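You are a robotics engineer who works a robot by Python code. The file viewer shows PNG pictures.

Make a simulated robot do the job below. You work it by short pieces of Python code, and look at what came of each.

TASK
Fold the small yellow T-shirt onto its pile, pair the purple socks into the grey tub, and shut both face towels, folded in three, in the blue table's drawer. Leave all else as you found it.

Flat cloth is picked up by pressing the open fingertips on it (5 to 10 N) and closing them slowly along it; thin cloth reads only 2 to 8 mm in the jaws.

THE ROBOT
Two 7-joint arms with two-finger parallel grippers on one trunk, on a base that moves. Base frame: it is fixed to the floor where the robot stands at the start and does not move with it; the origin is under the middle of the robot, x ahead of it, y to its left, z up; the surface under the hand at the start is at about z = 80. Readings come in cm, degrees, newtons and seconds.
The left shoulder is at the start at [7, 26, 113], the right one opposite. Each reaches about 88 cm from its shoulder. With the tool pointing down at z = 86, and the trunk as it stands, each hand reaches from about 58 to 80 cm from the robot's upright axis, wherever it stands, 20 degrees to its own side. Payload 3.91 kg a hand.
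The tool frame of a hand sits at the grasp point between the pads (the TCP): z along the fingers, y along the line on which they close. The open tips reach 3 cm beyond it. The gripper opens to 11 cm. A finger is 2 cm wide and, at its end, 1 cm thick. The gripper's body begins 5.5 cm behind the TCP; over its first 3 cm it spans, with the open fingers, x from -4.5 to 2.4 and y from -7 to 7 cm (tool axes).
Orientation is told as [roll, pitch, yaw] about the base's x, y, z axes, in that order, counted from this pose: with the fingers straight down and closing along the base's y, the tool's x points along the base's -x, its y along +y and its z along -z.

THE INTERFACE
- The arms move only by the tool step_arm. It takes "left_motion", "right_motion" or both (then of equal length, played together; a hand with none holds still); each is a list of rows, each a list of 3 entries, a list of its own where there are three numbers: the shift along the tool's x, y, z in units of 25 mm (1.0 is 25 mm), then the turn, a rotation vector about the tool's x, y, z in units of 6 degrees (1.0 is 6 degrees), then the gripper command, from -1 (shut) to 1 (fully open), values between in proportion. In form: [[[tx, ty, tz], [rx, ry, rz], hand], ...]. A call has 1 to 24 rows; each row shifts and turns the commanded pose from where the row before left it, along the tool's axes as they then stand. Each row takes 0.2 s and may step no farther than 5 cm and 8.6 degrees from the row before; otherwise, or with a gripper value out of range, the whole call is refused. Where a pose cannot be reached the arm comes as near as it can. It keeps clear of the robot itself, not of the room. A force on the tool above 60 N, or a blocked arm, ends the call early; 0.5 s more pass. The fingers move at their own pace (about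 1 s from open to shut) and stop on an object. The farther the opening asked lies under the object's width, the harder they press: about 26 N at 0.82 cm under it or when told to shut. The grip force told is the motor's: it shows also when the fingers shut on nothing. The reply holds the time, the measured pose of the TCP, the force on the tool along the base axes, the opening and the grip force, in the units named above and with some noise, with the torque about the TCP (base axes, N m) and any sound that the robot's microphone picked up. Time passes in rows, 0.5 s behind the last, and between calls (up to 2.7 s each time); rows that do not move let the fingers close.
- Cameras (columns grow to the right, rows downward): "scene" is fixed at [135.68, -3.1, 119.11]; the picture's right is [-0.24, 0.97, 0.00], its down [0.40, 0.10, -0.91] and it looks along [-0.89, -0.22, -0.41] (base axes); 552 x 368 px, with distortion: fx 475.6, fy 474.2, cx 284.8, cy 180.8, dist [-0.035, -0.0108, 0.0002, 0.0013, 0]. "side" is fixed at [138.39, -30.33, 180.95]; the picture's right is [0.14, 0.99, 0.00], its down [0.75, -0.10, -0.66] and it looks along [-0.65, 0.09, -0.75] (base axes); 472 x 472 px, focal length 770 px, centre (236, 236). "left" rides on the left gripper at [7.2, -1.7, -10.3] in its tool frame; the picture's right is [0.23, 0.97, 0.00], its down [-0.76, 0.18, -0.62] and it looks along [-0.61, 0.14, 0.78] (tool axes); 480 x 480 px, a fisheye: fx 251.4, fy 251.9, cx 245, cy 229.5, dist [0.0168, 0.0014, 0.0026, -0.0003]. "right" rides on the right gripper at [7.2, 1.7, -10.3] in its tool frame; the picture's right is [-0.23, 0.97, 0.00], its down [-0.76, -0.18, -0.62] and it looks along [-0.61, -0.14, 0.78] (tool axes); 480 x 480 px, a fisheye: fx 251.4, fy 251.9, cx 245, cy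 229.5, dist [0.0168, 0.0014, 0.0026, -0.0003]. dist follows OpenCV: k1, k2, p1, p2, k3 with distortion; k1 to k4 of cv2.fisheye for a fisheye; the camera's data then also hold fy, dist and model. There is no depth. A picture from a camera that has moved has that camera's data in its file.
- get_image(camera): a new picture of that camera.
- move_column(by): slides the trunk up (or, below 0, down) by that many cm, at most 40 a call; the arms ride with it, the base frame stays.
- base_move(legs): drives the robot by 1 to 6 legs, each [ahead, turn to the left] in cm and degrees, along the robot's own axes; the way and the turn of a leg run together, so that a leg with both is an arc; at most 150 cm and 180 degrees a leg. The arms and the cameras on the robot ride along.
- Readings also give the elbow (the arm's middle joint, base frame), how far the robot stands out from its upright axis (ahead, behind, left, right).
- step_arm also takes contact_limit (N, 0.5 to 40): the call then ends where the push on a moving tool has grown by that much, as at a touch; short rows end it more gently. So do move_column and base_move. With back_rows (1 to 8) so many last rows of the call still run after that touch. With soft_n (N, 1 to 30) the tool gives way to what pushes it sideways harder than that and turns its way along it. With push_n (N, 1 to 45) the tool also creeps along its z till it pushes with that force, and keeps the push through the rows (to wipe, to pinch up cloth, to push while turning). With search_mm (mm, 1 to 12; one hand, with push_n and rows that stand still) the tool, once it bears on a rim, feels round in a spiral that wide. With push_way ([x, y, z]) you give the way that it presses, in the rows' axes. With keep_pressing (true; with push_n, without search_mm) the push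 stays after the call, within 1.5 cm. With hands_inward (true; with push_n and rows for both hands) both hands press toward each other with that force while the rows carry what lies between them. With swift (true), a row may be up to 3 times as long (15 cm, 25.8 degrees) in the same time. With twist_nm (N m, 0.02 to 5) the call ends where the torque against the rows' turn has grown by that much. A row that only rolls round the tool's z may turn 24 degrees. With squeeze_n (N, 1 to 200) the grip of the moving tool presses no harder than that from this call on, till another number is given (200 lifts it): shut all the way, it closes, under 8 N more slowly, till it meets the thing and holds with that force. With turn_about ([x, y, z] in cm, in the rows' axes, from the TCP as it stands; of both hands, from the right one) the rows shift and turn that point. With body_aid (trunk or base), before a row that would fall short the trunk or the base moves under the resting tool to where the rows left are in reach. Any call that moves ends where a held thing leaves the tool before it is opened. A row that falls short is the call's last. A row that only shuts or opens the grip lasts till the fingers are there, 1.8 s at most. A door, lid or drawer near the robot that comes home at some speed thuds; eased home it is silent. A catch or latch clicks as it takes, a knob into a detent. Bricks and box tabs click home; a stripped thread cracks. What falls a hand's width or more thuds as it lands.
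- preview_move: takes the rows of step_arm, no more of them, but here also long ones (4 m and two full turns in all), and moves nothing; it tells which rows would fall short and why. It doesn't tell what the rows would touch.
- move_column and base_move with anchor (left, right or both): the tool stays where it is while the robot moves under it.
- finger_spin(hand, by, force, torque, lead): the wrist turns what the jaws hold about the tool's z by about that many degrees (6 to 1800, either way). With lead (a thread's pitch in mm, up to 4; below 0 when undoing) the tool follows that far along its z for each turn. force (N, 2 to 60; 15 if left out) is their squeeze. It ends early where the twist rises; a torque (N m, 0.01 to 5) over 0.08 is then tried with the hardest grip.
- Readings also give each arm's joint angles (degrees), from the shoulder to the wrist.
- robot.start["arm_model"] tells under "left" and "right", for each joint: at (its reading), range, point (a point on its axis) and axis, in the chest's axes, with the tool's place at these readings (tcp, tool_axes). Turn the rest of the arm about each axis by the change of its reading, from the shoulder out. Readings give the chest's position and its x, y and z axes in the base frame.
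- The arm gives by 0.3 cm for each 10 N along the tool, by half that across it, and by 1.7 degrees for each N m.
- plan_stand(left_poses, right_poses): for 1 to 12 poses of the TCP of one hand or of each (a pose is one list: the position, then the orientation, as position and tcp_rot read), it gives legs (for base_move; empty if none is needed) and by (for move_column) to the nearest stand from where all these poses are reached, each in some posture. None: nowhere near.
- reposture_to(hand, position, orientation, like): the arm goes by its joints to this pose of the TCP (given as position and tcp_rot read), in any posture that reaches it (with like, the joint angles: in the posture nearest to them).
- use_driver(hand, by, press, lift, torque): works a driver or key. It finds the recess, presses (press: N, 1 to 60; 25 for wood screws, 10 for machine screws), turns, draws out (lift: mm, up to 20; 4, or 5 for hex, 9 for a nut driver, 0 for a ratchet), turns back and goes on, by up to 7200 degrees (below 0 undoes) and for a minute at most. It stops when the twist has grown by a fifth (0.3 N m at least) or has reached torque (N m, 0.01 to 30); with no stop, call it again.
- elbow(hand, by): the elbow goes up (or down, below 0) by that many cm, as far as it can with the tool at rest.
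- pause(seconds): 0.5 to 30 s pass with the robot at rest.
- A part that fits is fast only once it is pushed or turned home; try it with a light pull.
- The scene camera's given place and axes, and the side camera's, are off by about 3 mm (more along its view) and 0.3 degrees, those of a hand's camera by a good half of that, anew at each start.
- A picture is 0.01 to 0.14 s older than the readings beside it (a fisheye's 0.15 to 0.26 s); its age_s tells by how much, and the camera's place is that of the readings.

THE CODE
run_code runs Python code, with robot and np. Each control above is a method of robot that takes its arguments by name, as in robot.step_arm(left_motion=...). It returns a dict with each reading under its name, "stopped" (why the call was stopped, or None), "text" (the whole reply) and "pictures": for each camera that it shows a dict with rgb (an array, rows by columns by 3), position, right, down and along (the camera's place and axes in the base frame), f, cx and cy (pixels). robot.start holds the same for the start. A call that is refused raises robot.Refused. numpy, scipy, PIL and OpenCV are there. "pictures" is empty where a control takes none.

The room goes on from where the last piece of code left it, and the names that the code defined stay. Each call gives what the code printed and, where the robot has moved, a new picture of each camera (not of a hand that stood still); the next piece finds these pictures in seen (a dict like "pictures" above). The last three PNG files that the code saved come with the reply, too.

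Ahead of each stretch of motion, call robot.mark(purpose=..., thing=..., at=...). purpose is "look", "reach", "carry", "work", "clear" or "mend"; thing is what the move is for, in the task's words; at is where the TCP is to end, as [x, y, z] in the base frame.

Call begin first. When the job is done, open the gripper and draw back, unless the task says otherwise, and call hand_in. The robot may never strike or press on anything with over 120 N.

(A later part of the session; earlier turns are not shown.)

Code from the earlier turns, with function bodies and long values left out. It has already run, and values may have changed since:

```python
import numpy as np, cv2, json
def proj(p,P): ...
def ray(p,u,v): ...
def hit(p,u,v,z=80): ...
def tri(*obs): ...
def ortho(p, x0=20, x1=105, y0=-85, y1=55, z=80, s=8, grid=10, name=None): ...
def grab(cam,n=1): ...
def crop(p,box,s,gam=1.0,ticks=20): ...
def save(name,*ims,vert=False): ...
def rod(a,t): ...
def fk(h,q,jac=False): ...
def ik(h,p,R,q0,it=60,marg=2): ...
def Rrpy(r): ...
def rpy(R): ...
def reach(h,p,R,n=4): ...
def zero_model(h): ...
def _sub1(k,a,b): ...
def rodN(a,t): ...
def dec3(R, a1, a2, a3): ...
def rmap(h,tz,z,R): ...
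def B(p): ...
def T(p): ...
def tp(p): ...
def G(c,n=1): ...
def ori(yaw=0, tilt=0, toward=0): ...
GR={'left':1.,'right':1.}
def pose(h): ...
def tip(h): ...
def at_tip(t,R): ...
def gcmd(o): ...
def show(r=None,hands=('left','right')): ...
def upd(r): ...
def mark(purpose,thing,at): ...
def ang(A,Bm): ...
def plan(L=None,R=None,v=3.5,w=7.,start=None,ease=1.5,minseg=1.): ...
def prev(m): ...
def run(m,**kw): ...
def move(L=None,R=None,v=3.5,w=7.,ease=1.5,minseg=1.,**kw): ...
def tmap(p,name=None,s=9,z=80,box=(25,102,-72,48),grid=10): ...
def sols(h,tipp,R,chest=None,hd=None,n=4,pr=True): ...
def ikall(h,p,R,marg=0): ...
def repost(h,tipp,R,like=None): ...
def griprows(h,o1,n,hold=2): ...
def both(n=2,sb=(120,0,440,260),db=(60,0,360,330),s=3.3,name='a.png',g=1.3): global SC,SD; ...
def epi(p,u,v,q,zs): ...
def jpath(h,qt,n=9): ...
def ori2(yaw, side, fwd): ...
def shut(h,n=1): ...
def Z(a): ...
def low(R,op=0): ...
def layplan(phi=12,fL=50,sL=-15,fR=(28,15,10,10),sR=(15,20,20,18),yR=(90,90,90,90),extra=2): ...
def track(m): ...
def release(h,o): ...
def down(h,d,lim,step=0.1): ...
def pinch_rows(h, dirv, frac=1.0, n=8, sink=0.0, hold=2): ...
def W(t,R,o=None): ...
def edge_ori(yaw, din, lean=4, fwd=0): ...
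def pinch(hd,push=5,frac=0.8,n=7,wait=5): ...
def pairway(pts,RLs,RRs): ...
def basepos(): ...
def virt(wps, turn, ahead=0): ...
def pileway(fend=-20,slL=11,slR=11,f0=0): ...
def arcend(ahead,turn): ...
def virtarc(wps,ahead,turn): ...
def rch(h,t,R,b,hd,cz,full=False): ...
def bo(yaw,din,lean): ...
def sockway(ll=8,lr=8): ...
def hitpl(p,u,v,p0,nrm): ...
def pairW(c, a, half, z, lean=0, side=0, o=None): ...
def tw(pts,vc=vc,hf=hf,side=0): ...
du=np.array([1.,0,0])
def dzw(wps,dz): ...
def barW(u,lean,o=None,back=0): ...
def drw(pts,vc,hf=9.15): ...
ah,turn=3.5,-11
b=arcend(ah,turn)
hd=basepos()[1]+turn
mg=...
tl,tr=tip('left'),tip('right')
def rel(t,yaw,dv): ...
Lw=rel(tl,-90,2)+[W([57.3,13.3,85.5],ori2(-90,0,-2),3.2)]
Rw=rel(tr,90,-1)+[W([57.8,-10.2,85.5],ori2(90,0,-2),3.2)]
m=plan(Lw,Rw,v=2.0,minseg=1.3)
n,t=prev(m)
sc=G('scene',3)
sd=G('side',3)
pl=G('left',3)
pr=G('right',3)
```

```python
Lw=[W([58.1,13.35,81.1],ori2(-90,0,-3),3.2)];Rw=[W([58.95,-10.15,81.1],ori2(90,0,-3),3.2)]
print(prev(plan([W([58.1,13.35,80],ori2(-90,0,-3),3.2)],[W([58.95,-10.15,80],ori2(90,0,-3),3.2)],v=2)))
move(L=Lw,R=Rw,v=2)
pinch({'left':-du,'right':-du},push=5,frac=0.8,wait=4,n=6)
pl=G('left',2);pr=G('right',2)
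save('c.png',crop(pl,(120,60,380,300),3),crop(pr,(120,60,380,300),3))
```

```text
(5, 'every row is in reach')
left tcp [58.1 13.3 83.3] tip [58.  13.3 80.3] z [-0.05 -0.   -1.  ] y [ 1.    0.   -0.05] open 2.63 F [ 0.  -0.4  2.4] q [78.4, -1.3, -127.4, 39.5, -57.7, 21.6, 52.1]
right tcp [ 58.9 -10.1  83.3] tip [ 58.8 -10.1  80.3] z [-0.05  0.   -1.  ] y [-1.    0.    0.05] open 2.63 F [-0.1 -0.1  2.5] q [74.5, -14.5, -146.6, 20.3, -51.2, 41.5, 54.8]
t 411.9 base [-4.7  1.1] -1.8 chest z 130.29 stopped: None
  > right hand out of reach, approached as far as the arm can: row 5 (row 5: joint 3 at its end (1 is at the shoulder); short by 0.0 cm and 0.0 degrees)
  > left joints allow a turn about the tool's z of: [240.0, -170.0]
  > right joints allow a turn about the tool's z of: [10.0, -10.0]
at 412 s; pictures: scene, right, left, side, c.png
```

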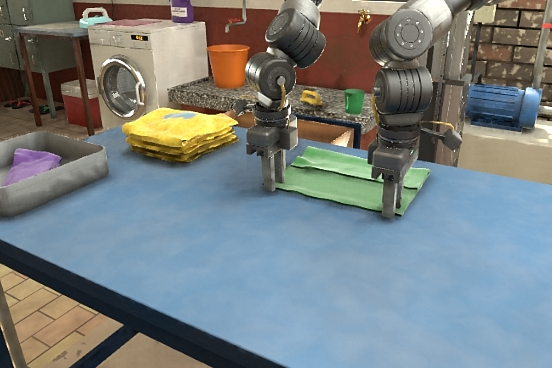

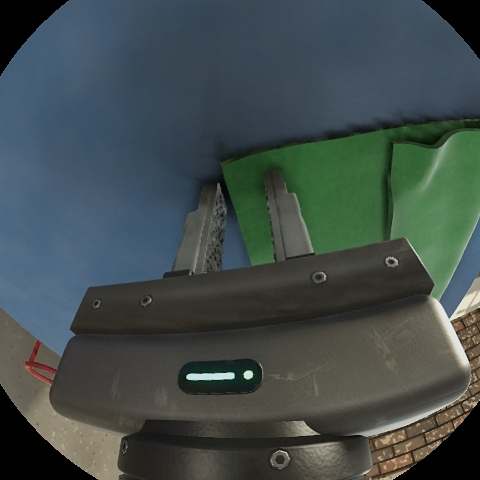

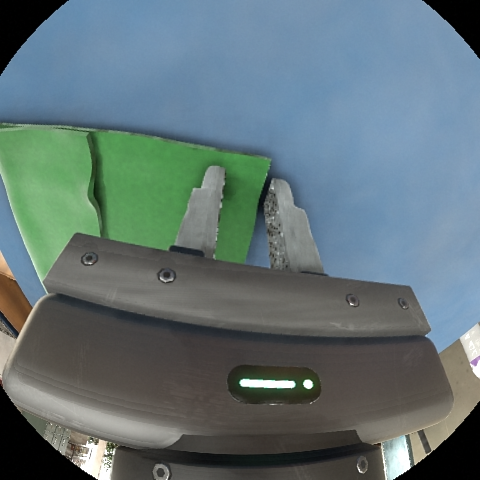

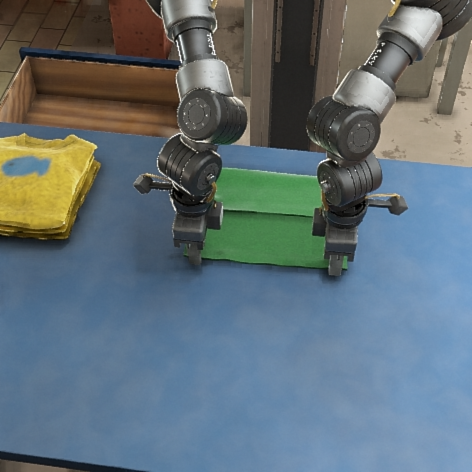

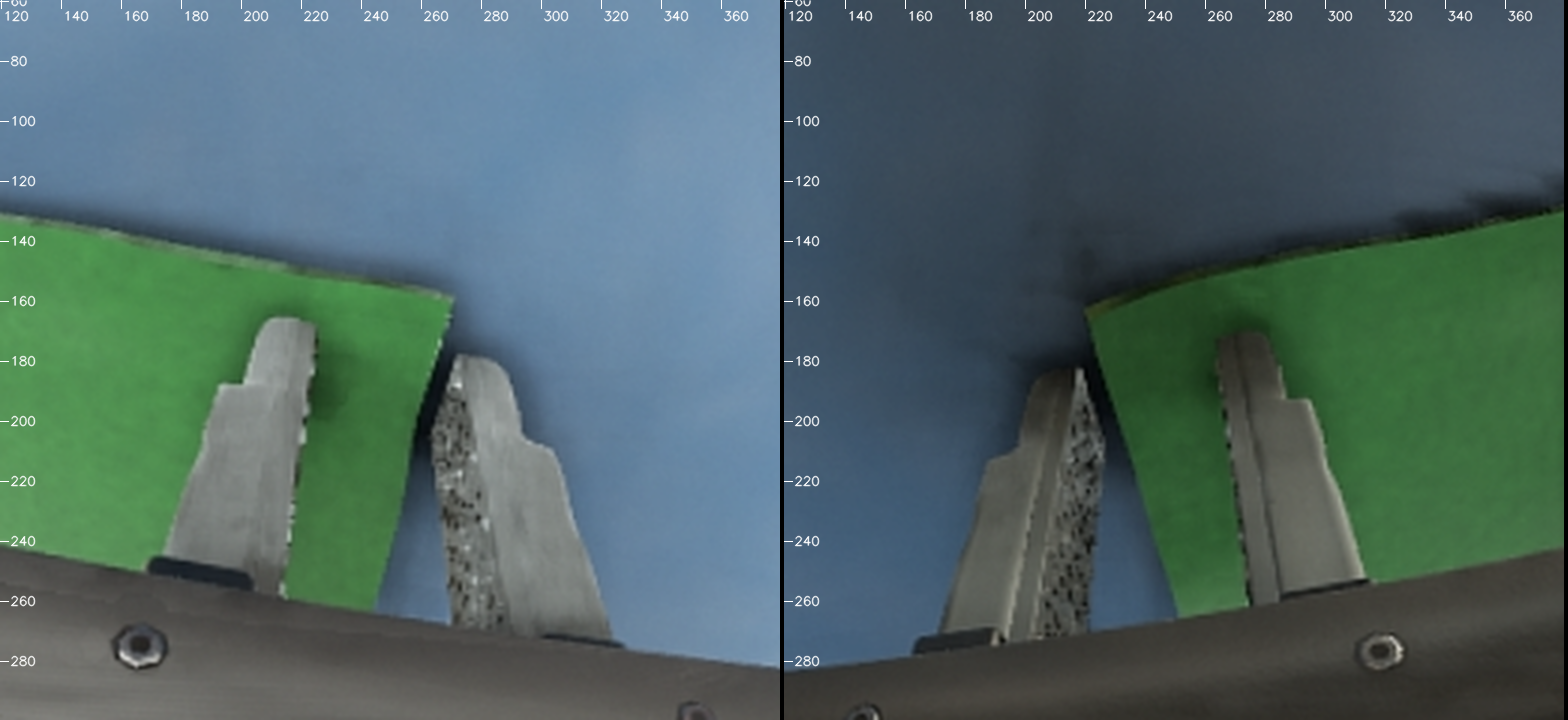

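```python
for h in('left','right'):GR[h]=gcmd(2.63)
m={}
for h in('left','right'):
    rows=pinch_rows(h,-du,0.85,n=5,hold=2);Rm=pose(h)[1]
    rows[1][0]=(np.array(rows[1][0])+Rm.T@np.array([0,0,-0.08])/2.5).tolist();m[h+'_motion']=rows
print(prev(m))
run(m);show()
pl=G('left',2);pr=G('right',2)
save('c.png',crop(pl,(120,60,380,300),3),crop(pr,(120,60,380,300),3))
```

```text
(7, 'every row is in reach')
left tcp [57.3 13.3 83.3] tip [57.1 13.3 80.3] z [-0.05 -0.   -1.  ] y [ 1.    0.   -0.05] open 0.29 F [ 1.9 -0.8  4.6] q [79.0, 0.8, -125.1, 44.8, -57.8, 18.0, 53.8]
right tcp [ 58.1 -10.   83.4] tip [ 58.  -10.   80.4] z [-0.05  0.   -1.  ] y [-1.    0.    0.05] open 0.73 F [1.4 0.5 6.2] q [75.7, -12.1, -137.1, 25.0, -56.0, 32.7, 50.7]
t 414.1 base [-4.7  1.1] -1.8 chest z 130.29 stopped: None
  > left joints allow a turn about the tool's z of: [240.0, -150.0]
  > right joints allow a turn about the tool's z of: [120.0, -230.0]
at 414 s; pictures: scene, right, left, side, c.png
```

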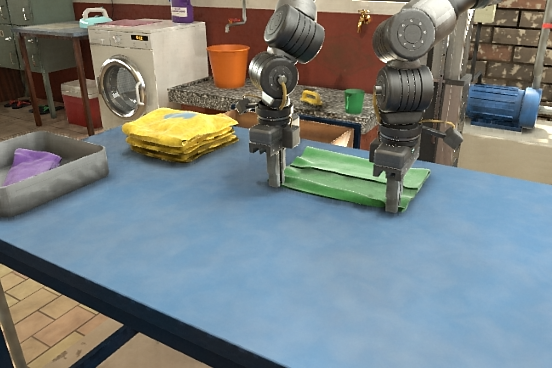

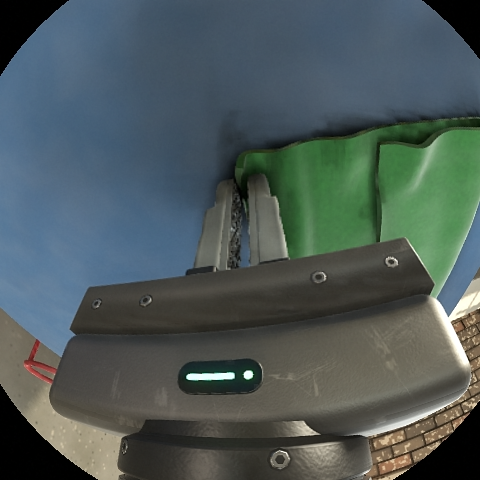

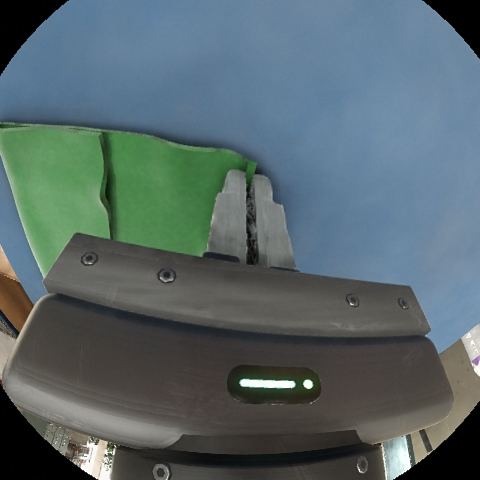

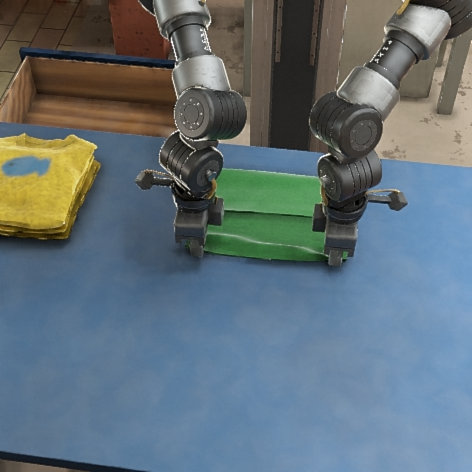

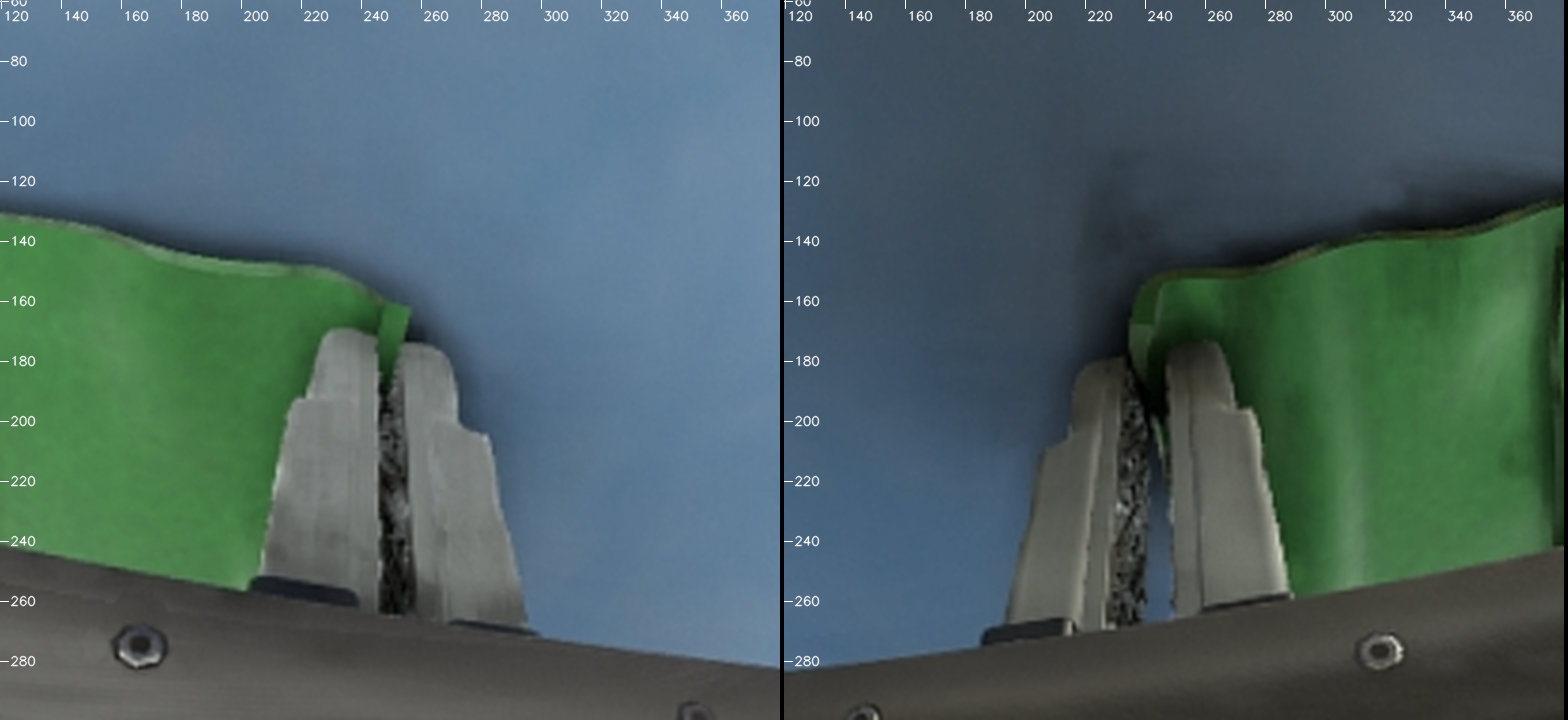

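```python
pp=((56.2,83.5,-1),(53.4,86.8,4),(48.7,87.9,12),(43.7,86.2,20),(40.3,83.2,24))
Lw=[W([u,13.3,z],ori2(-90,0,l)) for u,z,l in pp];Rw=[W([u+1.0,-10.1,z],ori2(90,0,l)) for u,z,l in pp]
m=plan(Lw,Rw,v=1.6,w=5,ease=1.5);n,t=prev(m);print(n,t)
if 'every' in t:
    mark('work','green face towel',Rw[-1][0])
    run(m);show()
    sc=G('scene',3);sd=G('side',3);pl=G('left',3);pr=G('right',3)
    save('a.png',crop(sc,(250,100,470,240),4),crop(sd,(160,120,400,280),3.6))
    save('b.png',tmap(pl,s=20,z=81.3,box=(30,56,-18,20),grid=2),tmap(pr,s=20,z=81.3,box=(30,56,-18,20),grid=2))
```

```text
17 every row is in reach
left tcp [39.1 13.4 85.8] tip [40.3 13.4 83.1] z [ 0.4   0.   -0.92] y [ 0.92 -0.01  0.4 ] open 0.29 F [ 0.5 -1.8  0.2] q [79.8, 12.0, -123.7, 115.1, -67.7, -46.5, 105.5]
right tcp [ 40.  -10.2  85.8] tip [ 41.2 -10.2  83. ] z [ 0.4  -0.   -0.92] y [-0.92 -0.   -0.4 ] open 0.26 F [-0.4  1.5  0.1] q [80.6, 8.3, -123.2, 110.1, -64.1, -43.4, 99.2]
t 418.0 base [-4.7  1.1] -1.8 chest z 130.29 stopped: None
  > left joints allow a turn about the tool's z of: [280.0, -70.0]
  > right joints allow a turn about the tool's z of: [80.0, -280.0]
at 418 s; pictures: scene, right, left, side, a.png, b.png
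```

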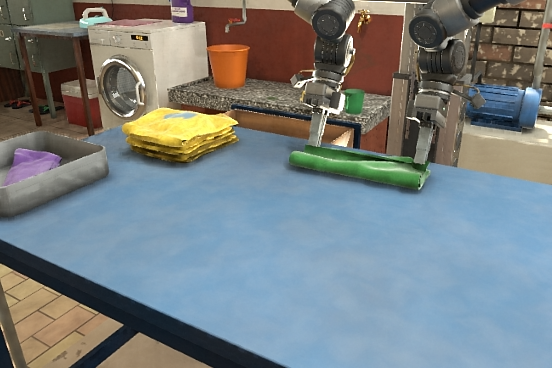

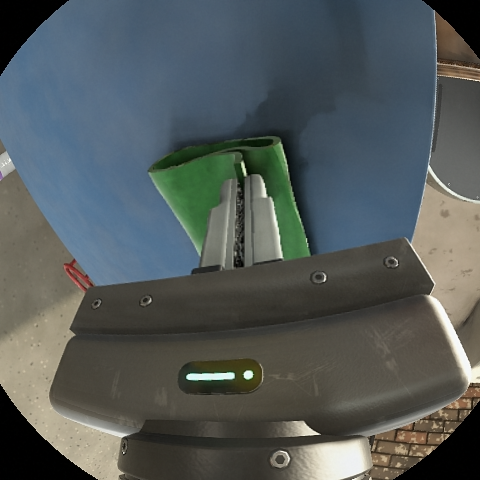

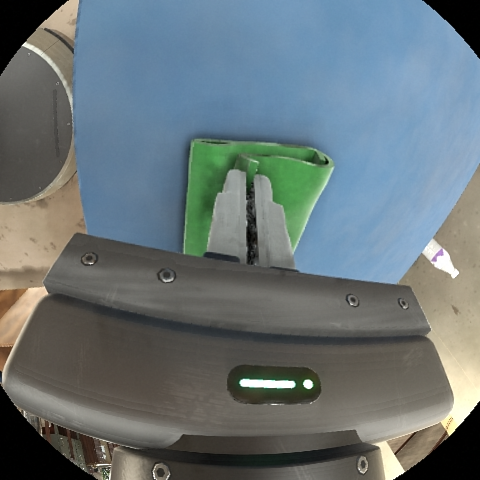

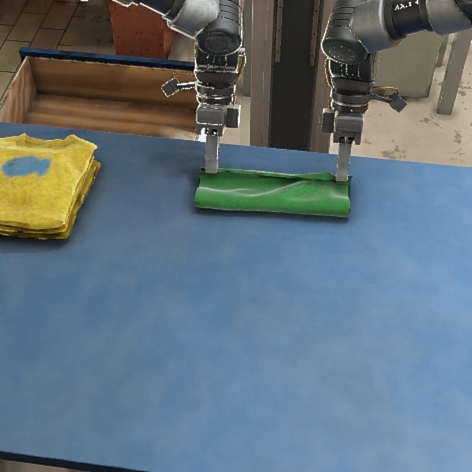

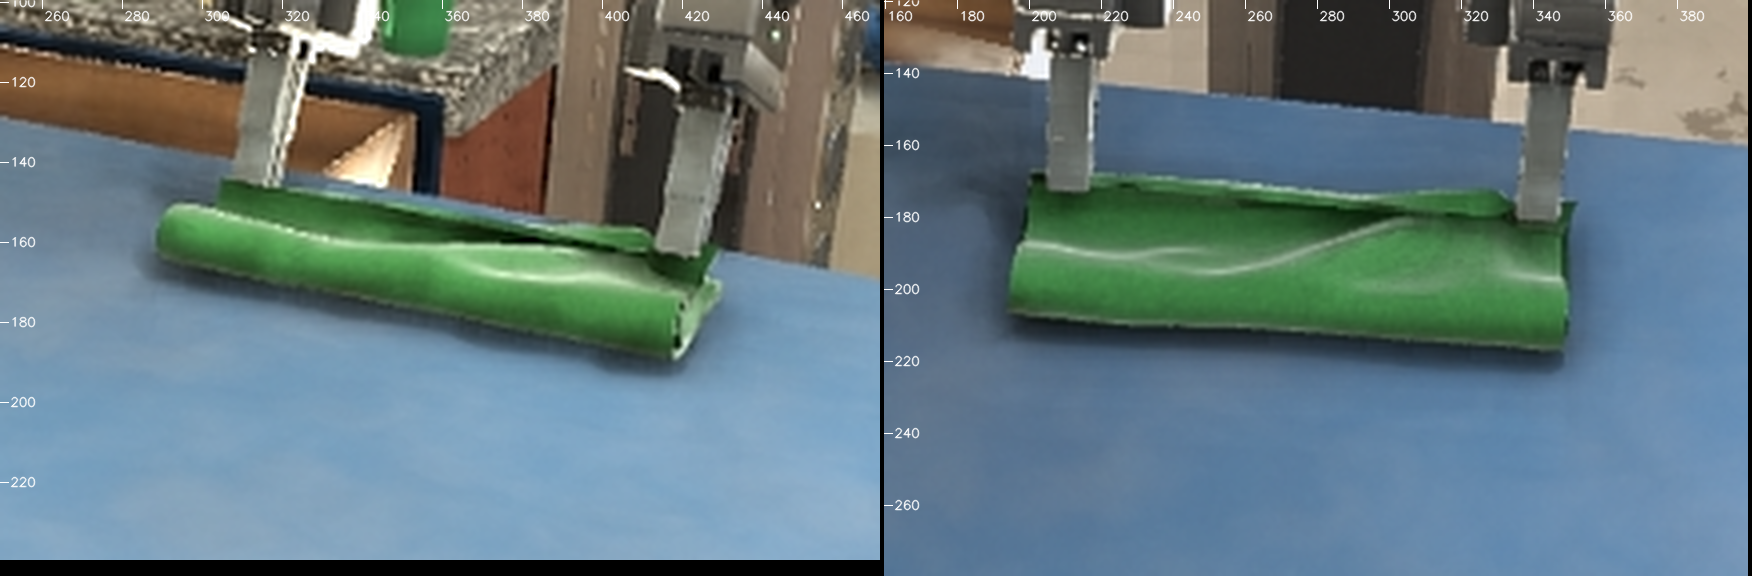

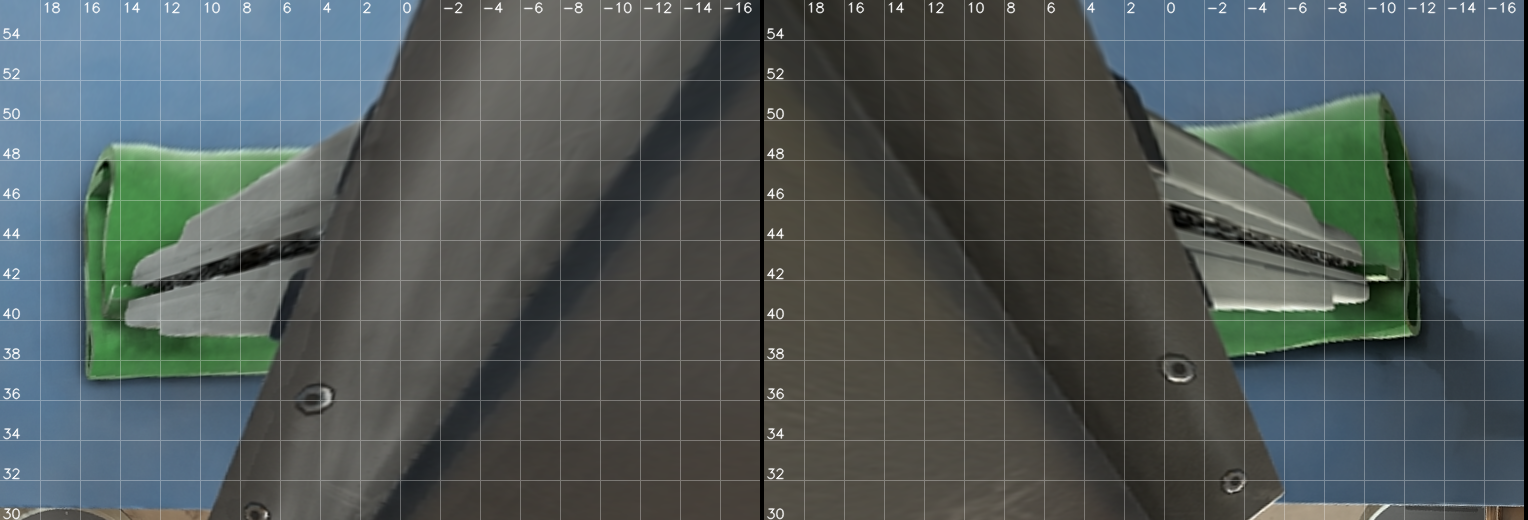

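```python
tl,tr=tip('left'),tip('right')
def rel(t,yaw,dv):
    return [W(t-du*0.4,ori2(yaw,0,24),0.9),W(t-du*1.0+[0,0,0.2],ori2(yaw,0,23),2.2),W(t-du*1.7+[0,0,0.4],ori2(yaw,0,21),3.0),W(t-du*3.2+[0,0,1.0],ori2(yaw,0,17),3.2),W(t-du*2+[0,dv*.4,4.5],ori2(yaw,0,8),3.6)]
Lw=rel(tl,-90,-2.6)+[W([46.5,10.8,86],ori2(-90,0,-7),4.2)];Rw=rel(tr,90,2.6)+[W([47.2,-7.5,86],ori2(90,0,-7),4.2)]
m=plan(Lw,Rw,v=2.0,minseg=1.3);n,t=prev(m);print(n,t)
if 'every' in t:
    mark('reach','green face towel',[47.5,-7.5,84])
    run(m);show()
sc=G('scene',3);sd=G('side',3);pl=G('left',3);pr=G('right',3)
save('a.png',crop(sc,(250,100,470,240),4),crop(sd,(160,120,400,280),3.6))
save('b.png',tmap(pl,s=20,z=81.3,box=(30,56,-18,20),grid=2),tmap(pr,s=20,z=81.3,box=(30,56,-18,20),grid=2))
```

```text
14 every row is in reach
left tcp [46.8 10.9 89.1] tip [46.5 10.8 86.1] z [-0.12 -0.   -0.99] y [ 0.99  0.   -0.12] open 4.26 F [ 0.2 -0.1  0.1] q [85.2, 10.7, -115.0, 82.7, -65.4, 5.0, 74.7]
right tcp [47.6 -7.5 89. ] tip [47.2 -7.5 86.1] z [-0.12  0.   -0.99] y [-0.99  0.    0.12] open 4.11 F [-0.3 -0.1  0.5] q [85.3, 3.1, -116.2, 74.0, -65.5, 8.8, 70.6]
t 421.9 base [-4.7  1.1] -1.8 chest z 130.45 stopped: None
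  > left joints allow a turn about the tool's z of: [260.0, -100.0]
  > right joints allow a turn about the tool's z of: [110.0, -260.0]
at 422 s; pictures: scene, right, left, side, a.png, b.png
```

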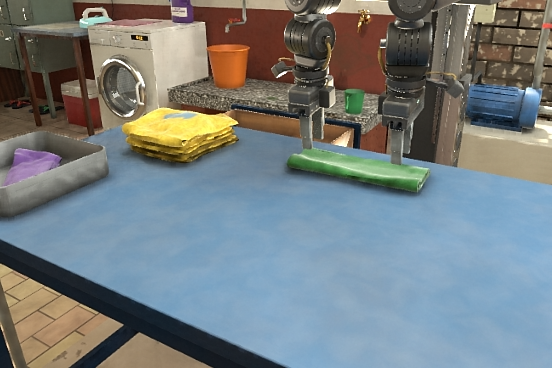

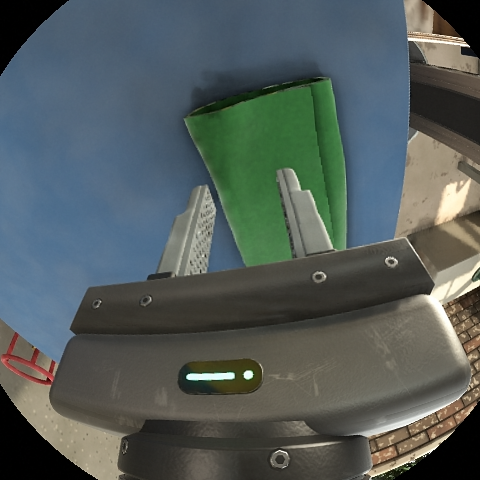

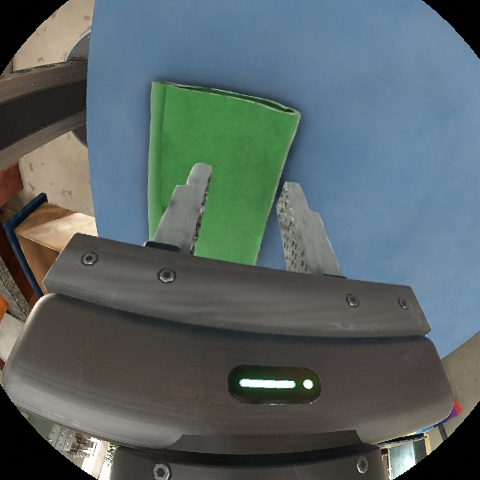

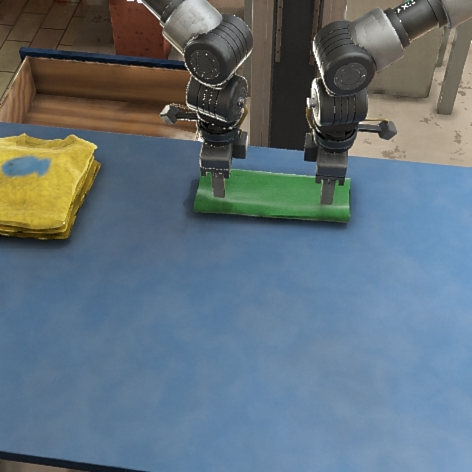

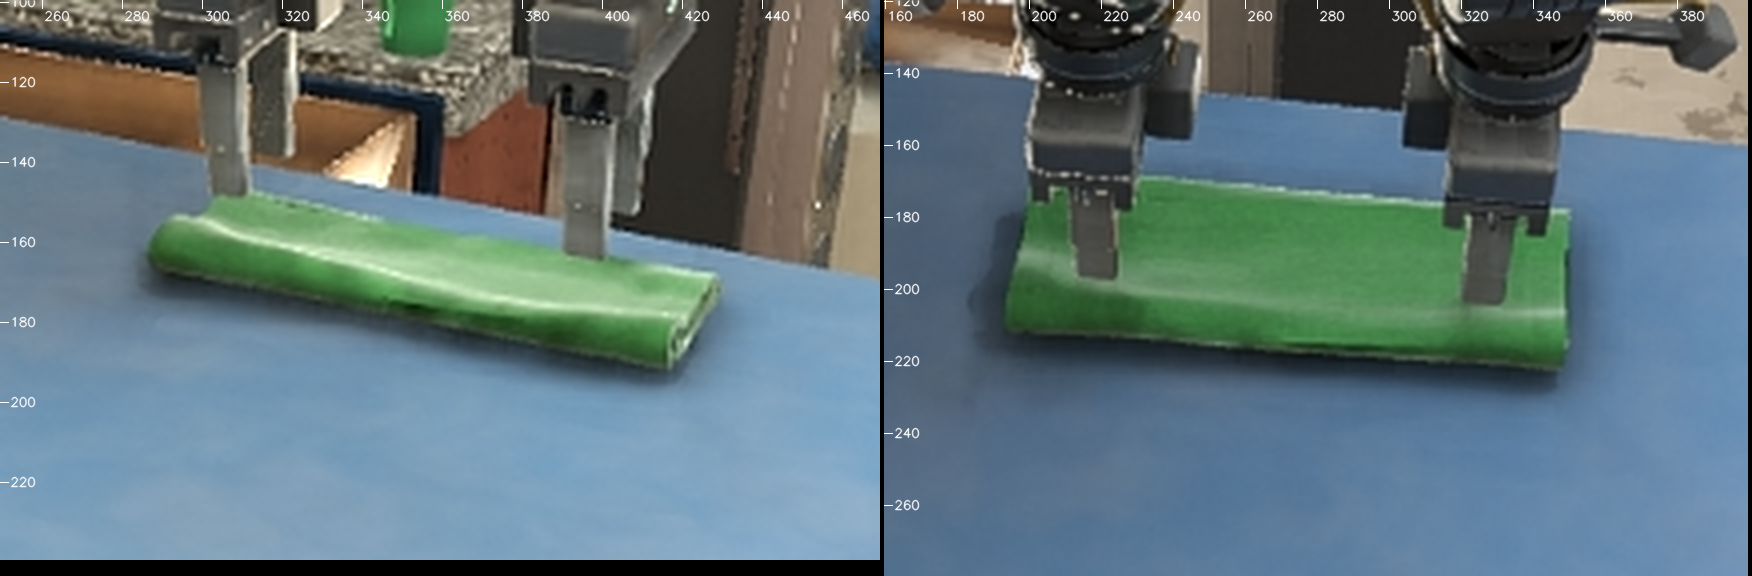

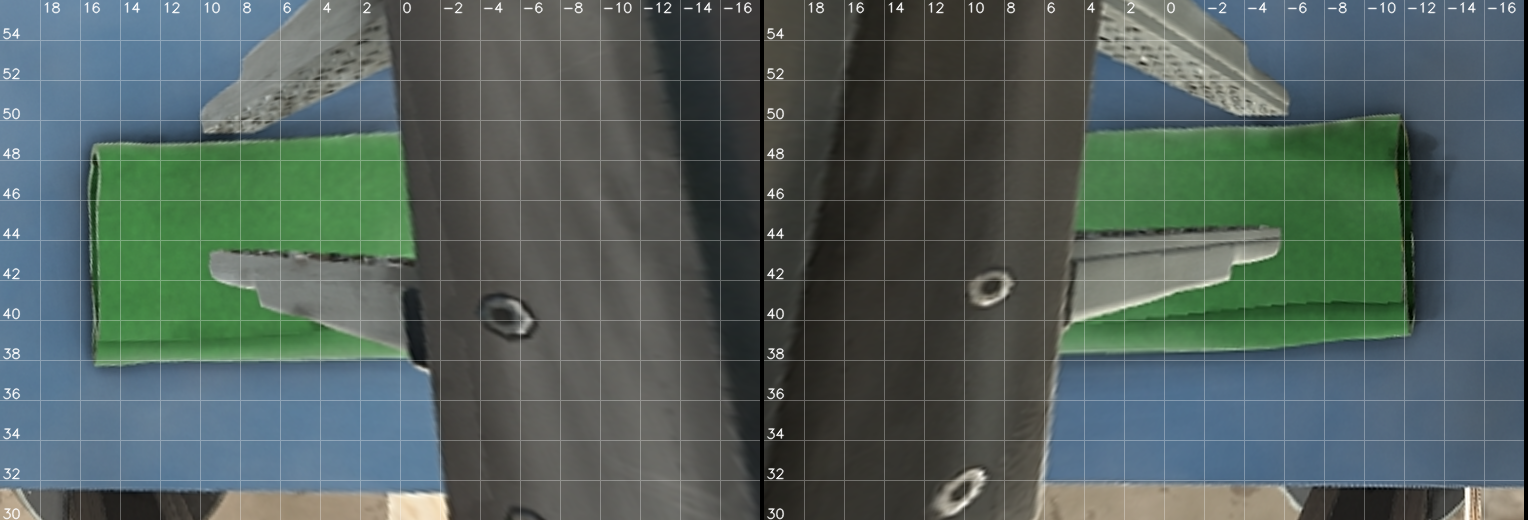

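```python
move(L=[W([47.35,10.8,81.7],ori2(-90,0,-8),4.2)],R=[W([48.3,-7.5,81.7],ori2(90,0,-8),4.2)],v=2)
pinch({'left':-du,'right':-du},push=6,frac=0.8,wait=4,n=7)
pl=G('left',2);pr=G('right',2)
save('c.png',crop(pl,(90,60,370,300),3),crop(pr,(120,60,400,300),3))
for b,hd in(((-21.7,1.6),-38),((-21.7,1.6),-45),((-25,1.6),-40),((-22,-3),-35),((-25,-4),-32),((-25,-4),-38)):
    print(b,hd,[(rch('left',[u,-27.8,z],ori2(-90,0,l),b,hd,130),rch('right',[u,-46.1,z],ori2(90,0,l),b,hd,130)) for u,z,l in((10,93,0),(5.3,75,-8),(11.8,67.6,-20),(14.5,69,-12))],
      [rch('right',[u,-37.8,68.7],ori2(90,0,l),b,hd,130) for u,l in((-4,28),(27,50))])
```

```text
left tcp [46.2 10.7 83.8] tip [45.8 10.7 80.9] z [-0.14  0.   -0.99] y [ 0.99 -0.   -0.14] open 0.94 F [ 2.5 -0.5  5.7] q [80.4, 8.1, -118.5, 76.1, -61.5, 5.0, 71.4]
right tcp [47.2 -7.5 83.8] tip [46.8 -7.5 80.9] z [-0.14  0.01 -0.99] y [-0.99 -0.    0.14] open 0.88 F [1.7 0.6 5.6] q [79.7, 1.2, -118.4, 66.7, -62.5, 8.7, 66.1]
t 426.4 base [-4.7  1.1] -1.8 chest z 130.29 stopped: None
  > left joints allow a turn about the tool's z of: [260.0, -110.0]
  > right joints allow a turn about the tool's z of: [120.0, -250.0]
(-21.7, 1.6) -38 [(14, 22), (15, 24), (11, -1), (15, -1)] [40, 32]
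(-21.7, 1.6) -45 [(20, 22), (21, 22), (25, -1), (26, -1)] [45, 21]
(-25, 1.6) -40 [(19, 23), (19, 23), (14, -1), (18, -1)] [45, 21]
(-22, -3) -35 [(16, 23), (17, 22), (18, 17), (20, 19)] [36, 34]
(-25, -4) -32 [(16, 20), (17, 24), (13, -1), (18, 18)] [37, 32]
(-25, -4) -38 [(22, 23), (23, 22), (24, -1), (26, -1)] [40, 24]
at 426 s; pictures: scene, right, left, side, c.png
```

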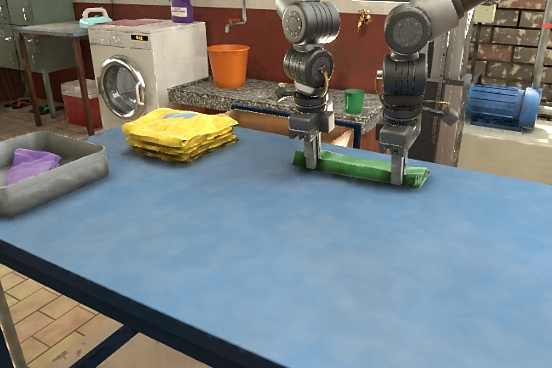

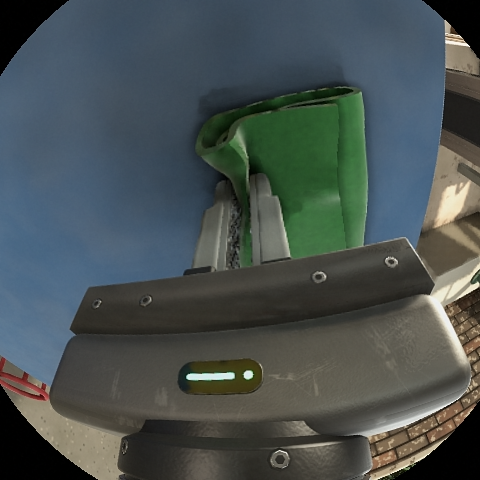

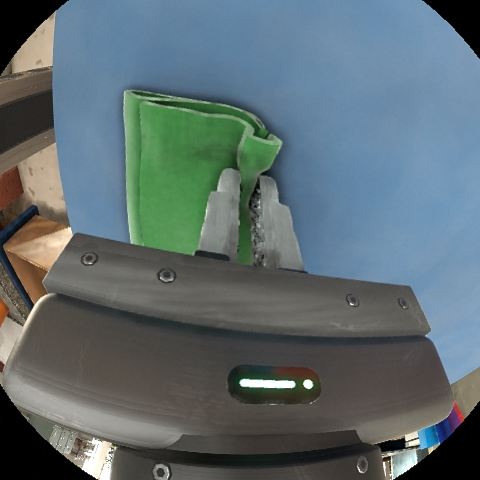

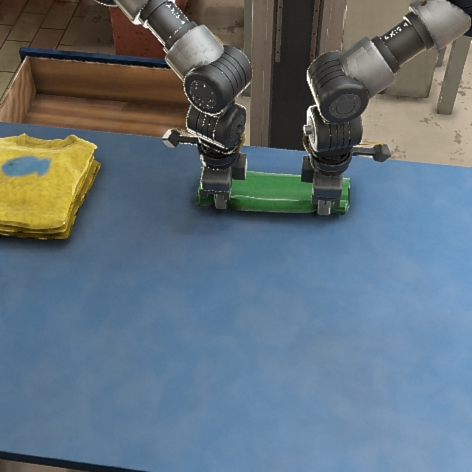

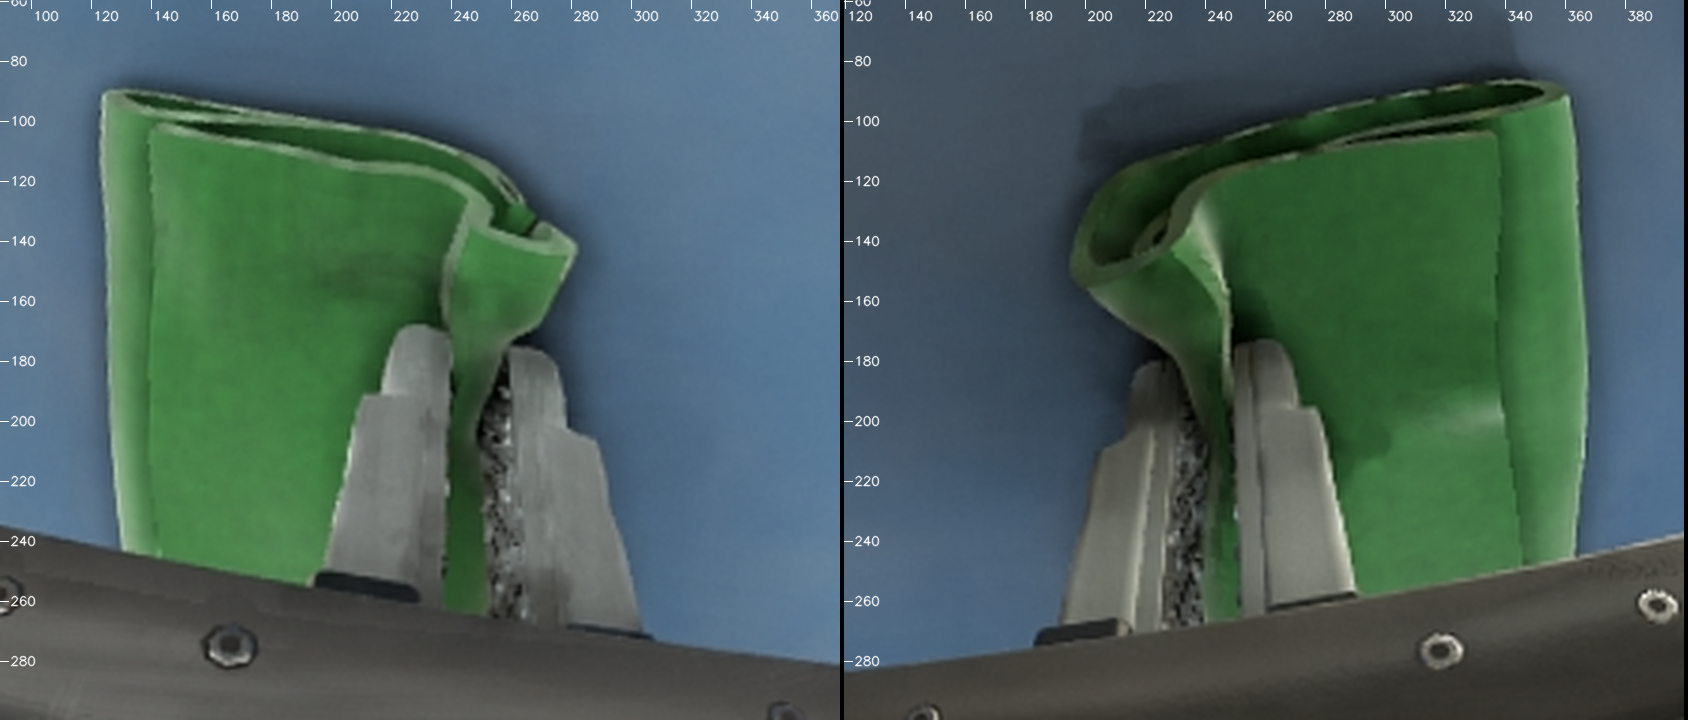

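```python
def virtB(wps,b2,hd2,dz=0):
    b,hd=basepos();Zt=Z(hd-hd2);b2=np.array([b2[0],b2[1],0.])
    return [(b+Zt@(w[0]-b2)-[0,0,dz],Zt@w[1])+tuple(w[2:]) for w in wps]
tl,tr=tip('left'),tip('right');hf=np.linalg.norm((tl-tr)[:2])/2+0.03
up=[[W(t+[-1.5,0,4],ori2(y,0,-6)),W(t+[-2,0,10.5],ori2(y,0,0))] for t,y in((tl,-90),(tr,90))]
tgt=drw([(10,None,93.5,0)],-36.5,hf)
lay=drw([(8,None,79,-4),(5.3,None,75.3,-8),(6.3,None,73.6,-11),(9.4,None,70.3,-17),(11.8,None,67.7,-20),(14.5,None,69,-14),(14,None,76,-6)],-36.5,hf)
for back,turn,dz in((-17,-40,0),(-15,-40,0),(-15,-42,-6),(-17,-40,-6),(-17,-40,-10),(-14,-42,0)):
    b,hd=basepos();b2=b+Z(hd)@np.array([back,0,0]);hd2=hd+turn
    Lw=up[0]+virtB(tgt[0],b2,hd2)+virtB(lay[0],b2,hd2,dz);Rw=up[1]+virtB(tgt[1],b2,hd2)+virtB(lay[1],b2,hd2,dz)
    print(back,turn,dz,b2.round(1),prev(plan(Lw,Rw,v=4.5,minseg=.7)))
```

```text
-17 -40 0 [-21.7   1.7   0. ] (23, 'right hand would fall short: row 18, 19 (row 18: joint 3 at its end (1 is at the shoulder); short by 0.5 cm and 1.0 degrees; another posture of the arm reaches the last pose; with body_aid the robot looks for a place from which the rows are in reach)')
-15 -40 0 [-19.7   1.6   0. ] (23, 'right hand would fall short: row 19 (row 19: joint 3 at its end (1 is at the shoulder); short by 3.3 cm and 3.0 degrees; another posture of the arm reaches the last pose; with body_aid the robot looks for a place from which the rows are in reach)')
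-15 -42 -6 [-19.7   1.6   0. ] (19, 'right hand would fall short: row 16 (row 16: joint 3 at its end (1 is at the shoulder); short by 3.0 cm and 0.0 degrees; another posture of the arm reaches the last pose; with body_aid the robot looks for a place from which the rows are in reach)')
-17 -40 -6 [-21.7   1.7   0. ] (19, 'right hand would fall short: row 15, 16 (row 15: joint 3 at its end (1 is at the shoulder); short by 0.6 cm and 1.0 degrees; another posture of the arm reaches the last pose; with body_aid the robot looks for a place from which the rows are in reach)')
-17 -40 -10 [-21.7   1.7   0. ] (17, 'right hand would fall short: row 14 (row 14: joint 3 at its end (1 is at the shoulder); short by 1.8 cm and 1.0 degrees; another posture of the arm reaches the last pose; with body_aid the robot looks for a place from which the rows are in reach)')
-14 -42 0 [-18.7   1.6   0. ] (23, 'right hand would fall short: row 19, 20 (row 19: joint 3 at its end (1 is at the shoulder); short by 3.1 cm and 3.0 degrees; another posture of the arm reaches the last pose; with body_aid the robot looks for a place from which the rows are in reach)')
at 426 s; pictures: scene, side
```

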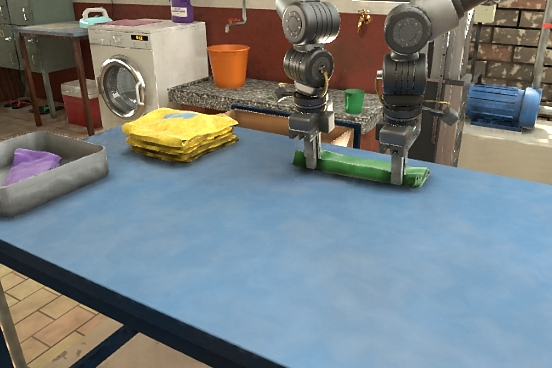

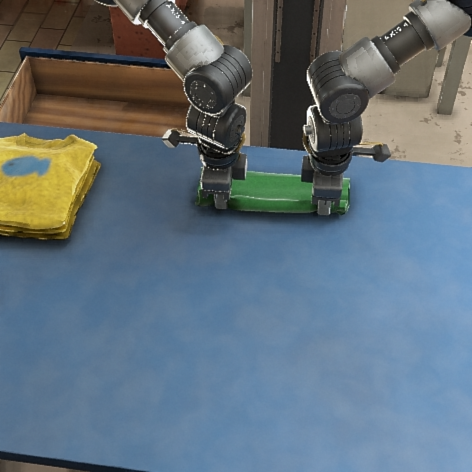

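```python
vcD=-36
tgt=drw([(10,None,93.5,0)],vcD,hf)
lay=drw([(8,None,79,-3),(5.3,None,75.3,-6),(6.3,None,73.6,-8),(9.4,None,70.3,-11),(11.8,None,67.7,-13),(14.8,None,69,-8),(14,None,76,-3)],vcD,hf)
for back,lft,turn in((-17,0,-38),(-16,0,-36),(-18,0,-38),(-17,14,-48),(-18,20,-53)):
    b,hd=basepos();b2=arcend(back,lft);hd2=hd+lft+turn
    Lw=up[0]+virtB(tgt[0],b2,hd2)+virtB(lay[0],b2,hd2);Rw=up[1]+virtB(tgt[1],b2,hd2)+virtB(lay[1],b2,hd2)
    print(back,lft,turn,b2.round(1),hd2,prev(plan(Lw,Rw,v=4.5,minseg=.7)),[(rch('left',[u,vcD+hf,z],ori2(-90,0,l),b2,hd2,130),rch('right',[u,vcD-hf,z],ori2(90,0,l),b2,hd2,130)) for u,z,l in((10,93,0),(5.3,75,-6),(11.8,67.6,-13),(14.8,69,-8))])
```

```text
-17 0 -38 [-21.7   1.7   0. ] -39.8 (22, 'right hand would fall short: row 18, 19 (row 18: joint 3 at its end (1 is at the shoulder); short by 0.4 cm and 0.0 degrees; another posture of the arm reaches the last pose; with body_aid the robot looks for a place from which the rows are in reach)') [(17, 24), (16, 24), (19, 16), (20, 16)]
-16 0 -36 [-20.7   1.6   0. ] -37.8 (21, 'right hand would fall short: row 18 (row 18: joint 3 at its end (1 is at the shoulder); short by 0.9 cm and 0.0 degrees; another posture of the arm reaches the last pose; with body_aid the robot looks for a place from which the rows are in reach)') [(14, 21), (14, 25), (16, 21), (18, 21)]
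-18 0 -38 [-22.7   1.7   0. ] -39.8 (22, 'right hand would fall short: row 18, 19 (row 18: joint 3 at its end (1 is at the shoulder); short by 1.0 cm and 1.0 degrees; another posture of the arm reaches the last pose; with body_aid the robot looks for a place from which the rows are in reach)') [(17, 23), (17, 24), (19, -1), (21, -1)]
-17 14 -48 [-21.6  -0.4   0. ] -35.8 (21, 'every row is in reach') [(15, 23), (15, 25), (17, 21), (19, 21)]
-18 20 -53 [-22.4  -1.4   0. ] -34.8 (21, 'every row is in reach') [(16, 21), (16, 25), (18, 21), (19, 21)]
at 426 s; pictures: scene, side
```

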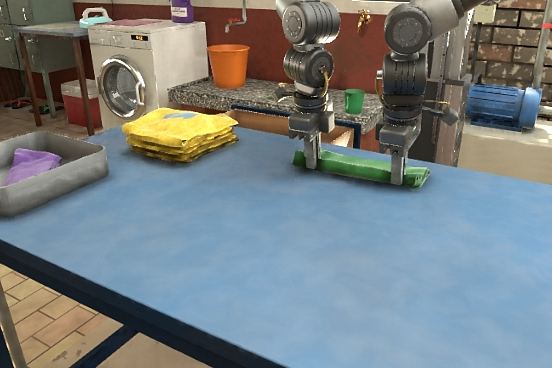

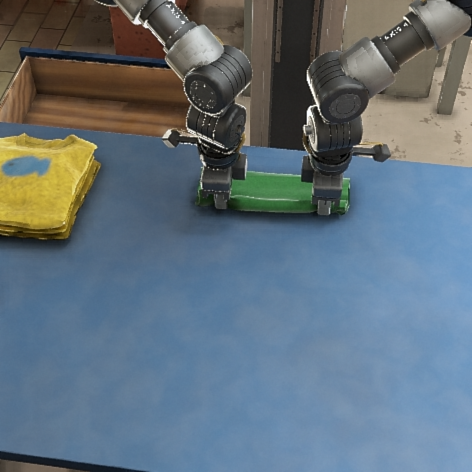

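```python
back,lft,turn=-18,17,-51
b,hd=basepos();b2=arcend(back,lft);hd2=hd+lft+turn
Lw=up[0]+virtB(tgt[0],b2,hd2);Rw=up[1]+virtB(tgt[1],b2,hd2)
m=plan(Lw,Rw,v=2.2,w=5,ease=2);n,t=prev(m);print(n,t)
if 'every' in t:
    mark('carry','green face towel',lay[1][4][0])
    run(m);upd(robot.base_move(legs=[[back,lft],[0,turn]]));show()
    sc=G('scene',3);sd=G('side',3);pl=G('left',3);pr=G('right',3)
    save('a.png',crop(sc,(170,30,390,190),4),crop(sd,(0,0,240,180),4))
    save('b.png',tmap(pl,s=14,z=65.5,box=(-4,36,-66,-10),grid=5),tmap(pr,s=14,z=65.5,box=(-4,36,-66,-10),grid=5))
```

```text
14 every row is in reach
left tcp [ 10.3 -26.5  96.3] tip [ 10.3 -26.5  93.3] z [-0.01  0.   -1.  ] y [ 1.   -0.01 -0.01] open 0.7 F [-0.3 -0.4  0.3] q [93.3, -5.2, -110.7, 101.5, -68.5, -0.7, 141.7]
right tcp [ 10.1 -44.9  96.3] tip [ 10.1 -44.9  93.3] z [-0.01 -0.   -1.  ] y [-1.    0.01  0.01] open 0.86 F [-0.2  0.4  0.1] q [95.8, 20.1, -116.6, 97.7, -65.2, 2.4, 41.4]
t 433.7 base [-22.   -0.8] -36.0 chest z 130.42 stopped: None
at 434 s; pictures: scene, right, left, side, a.png, b.png
```

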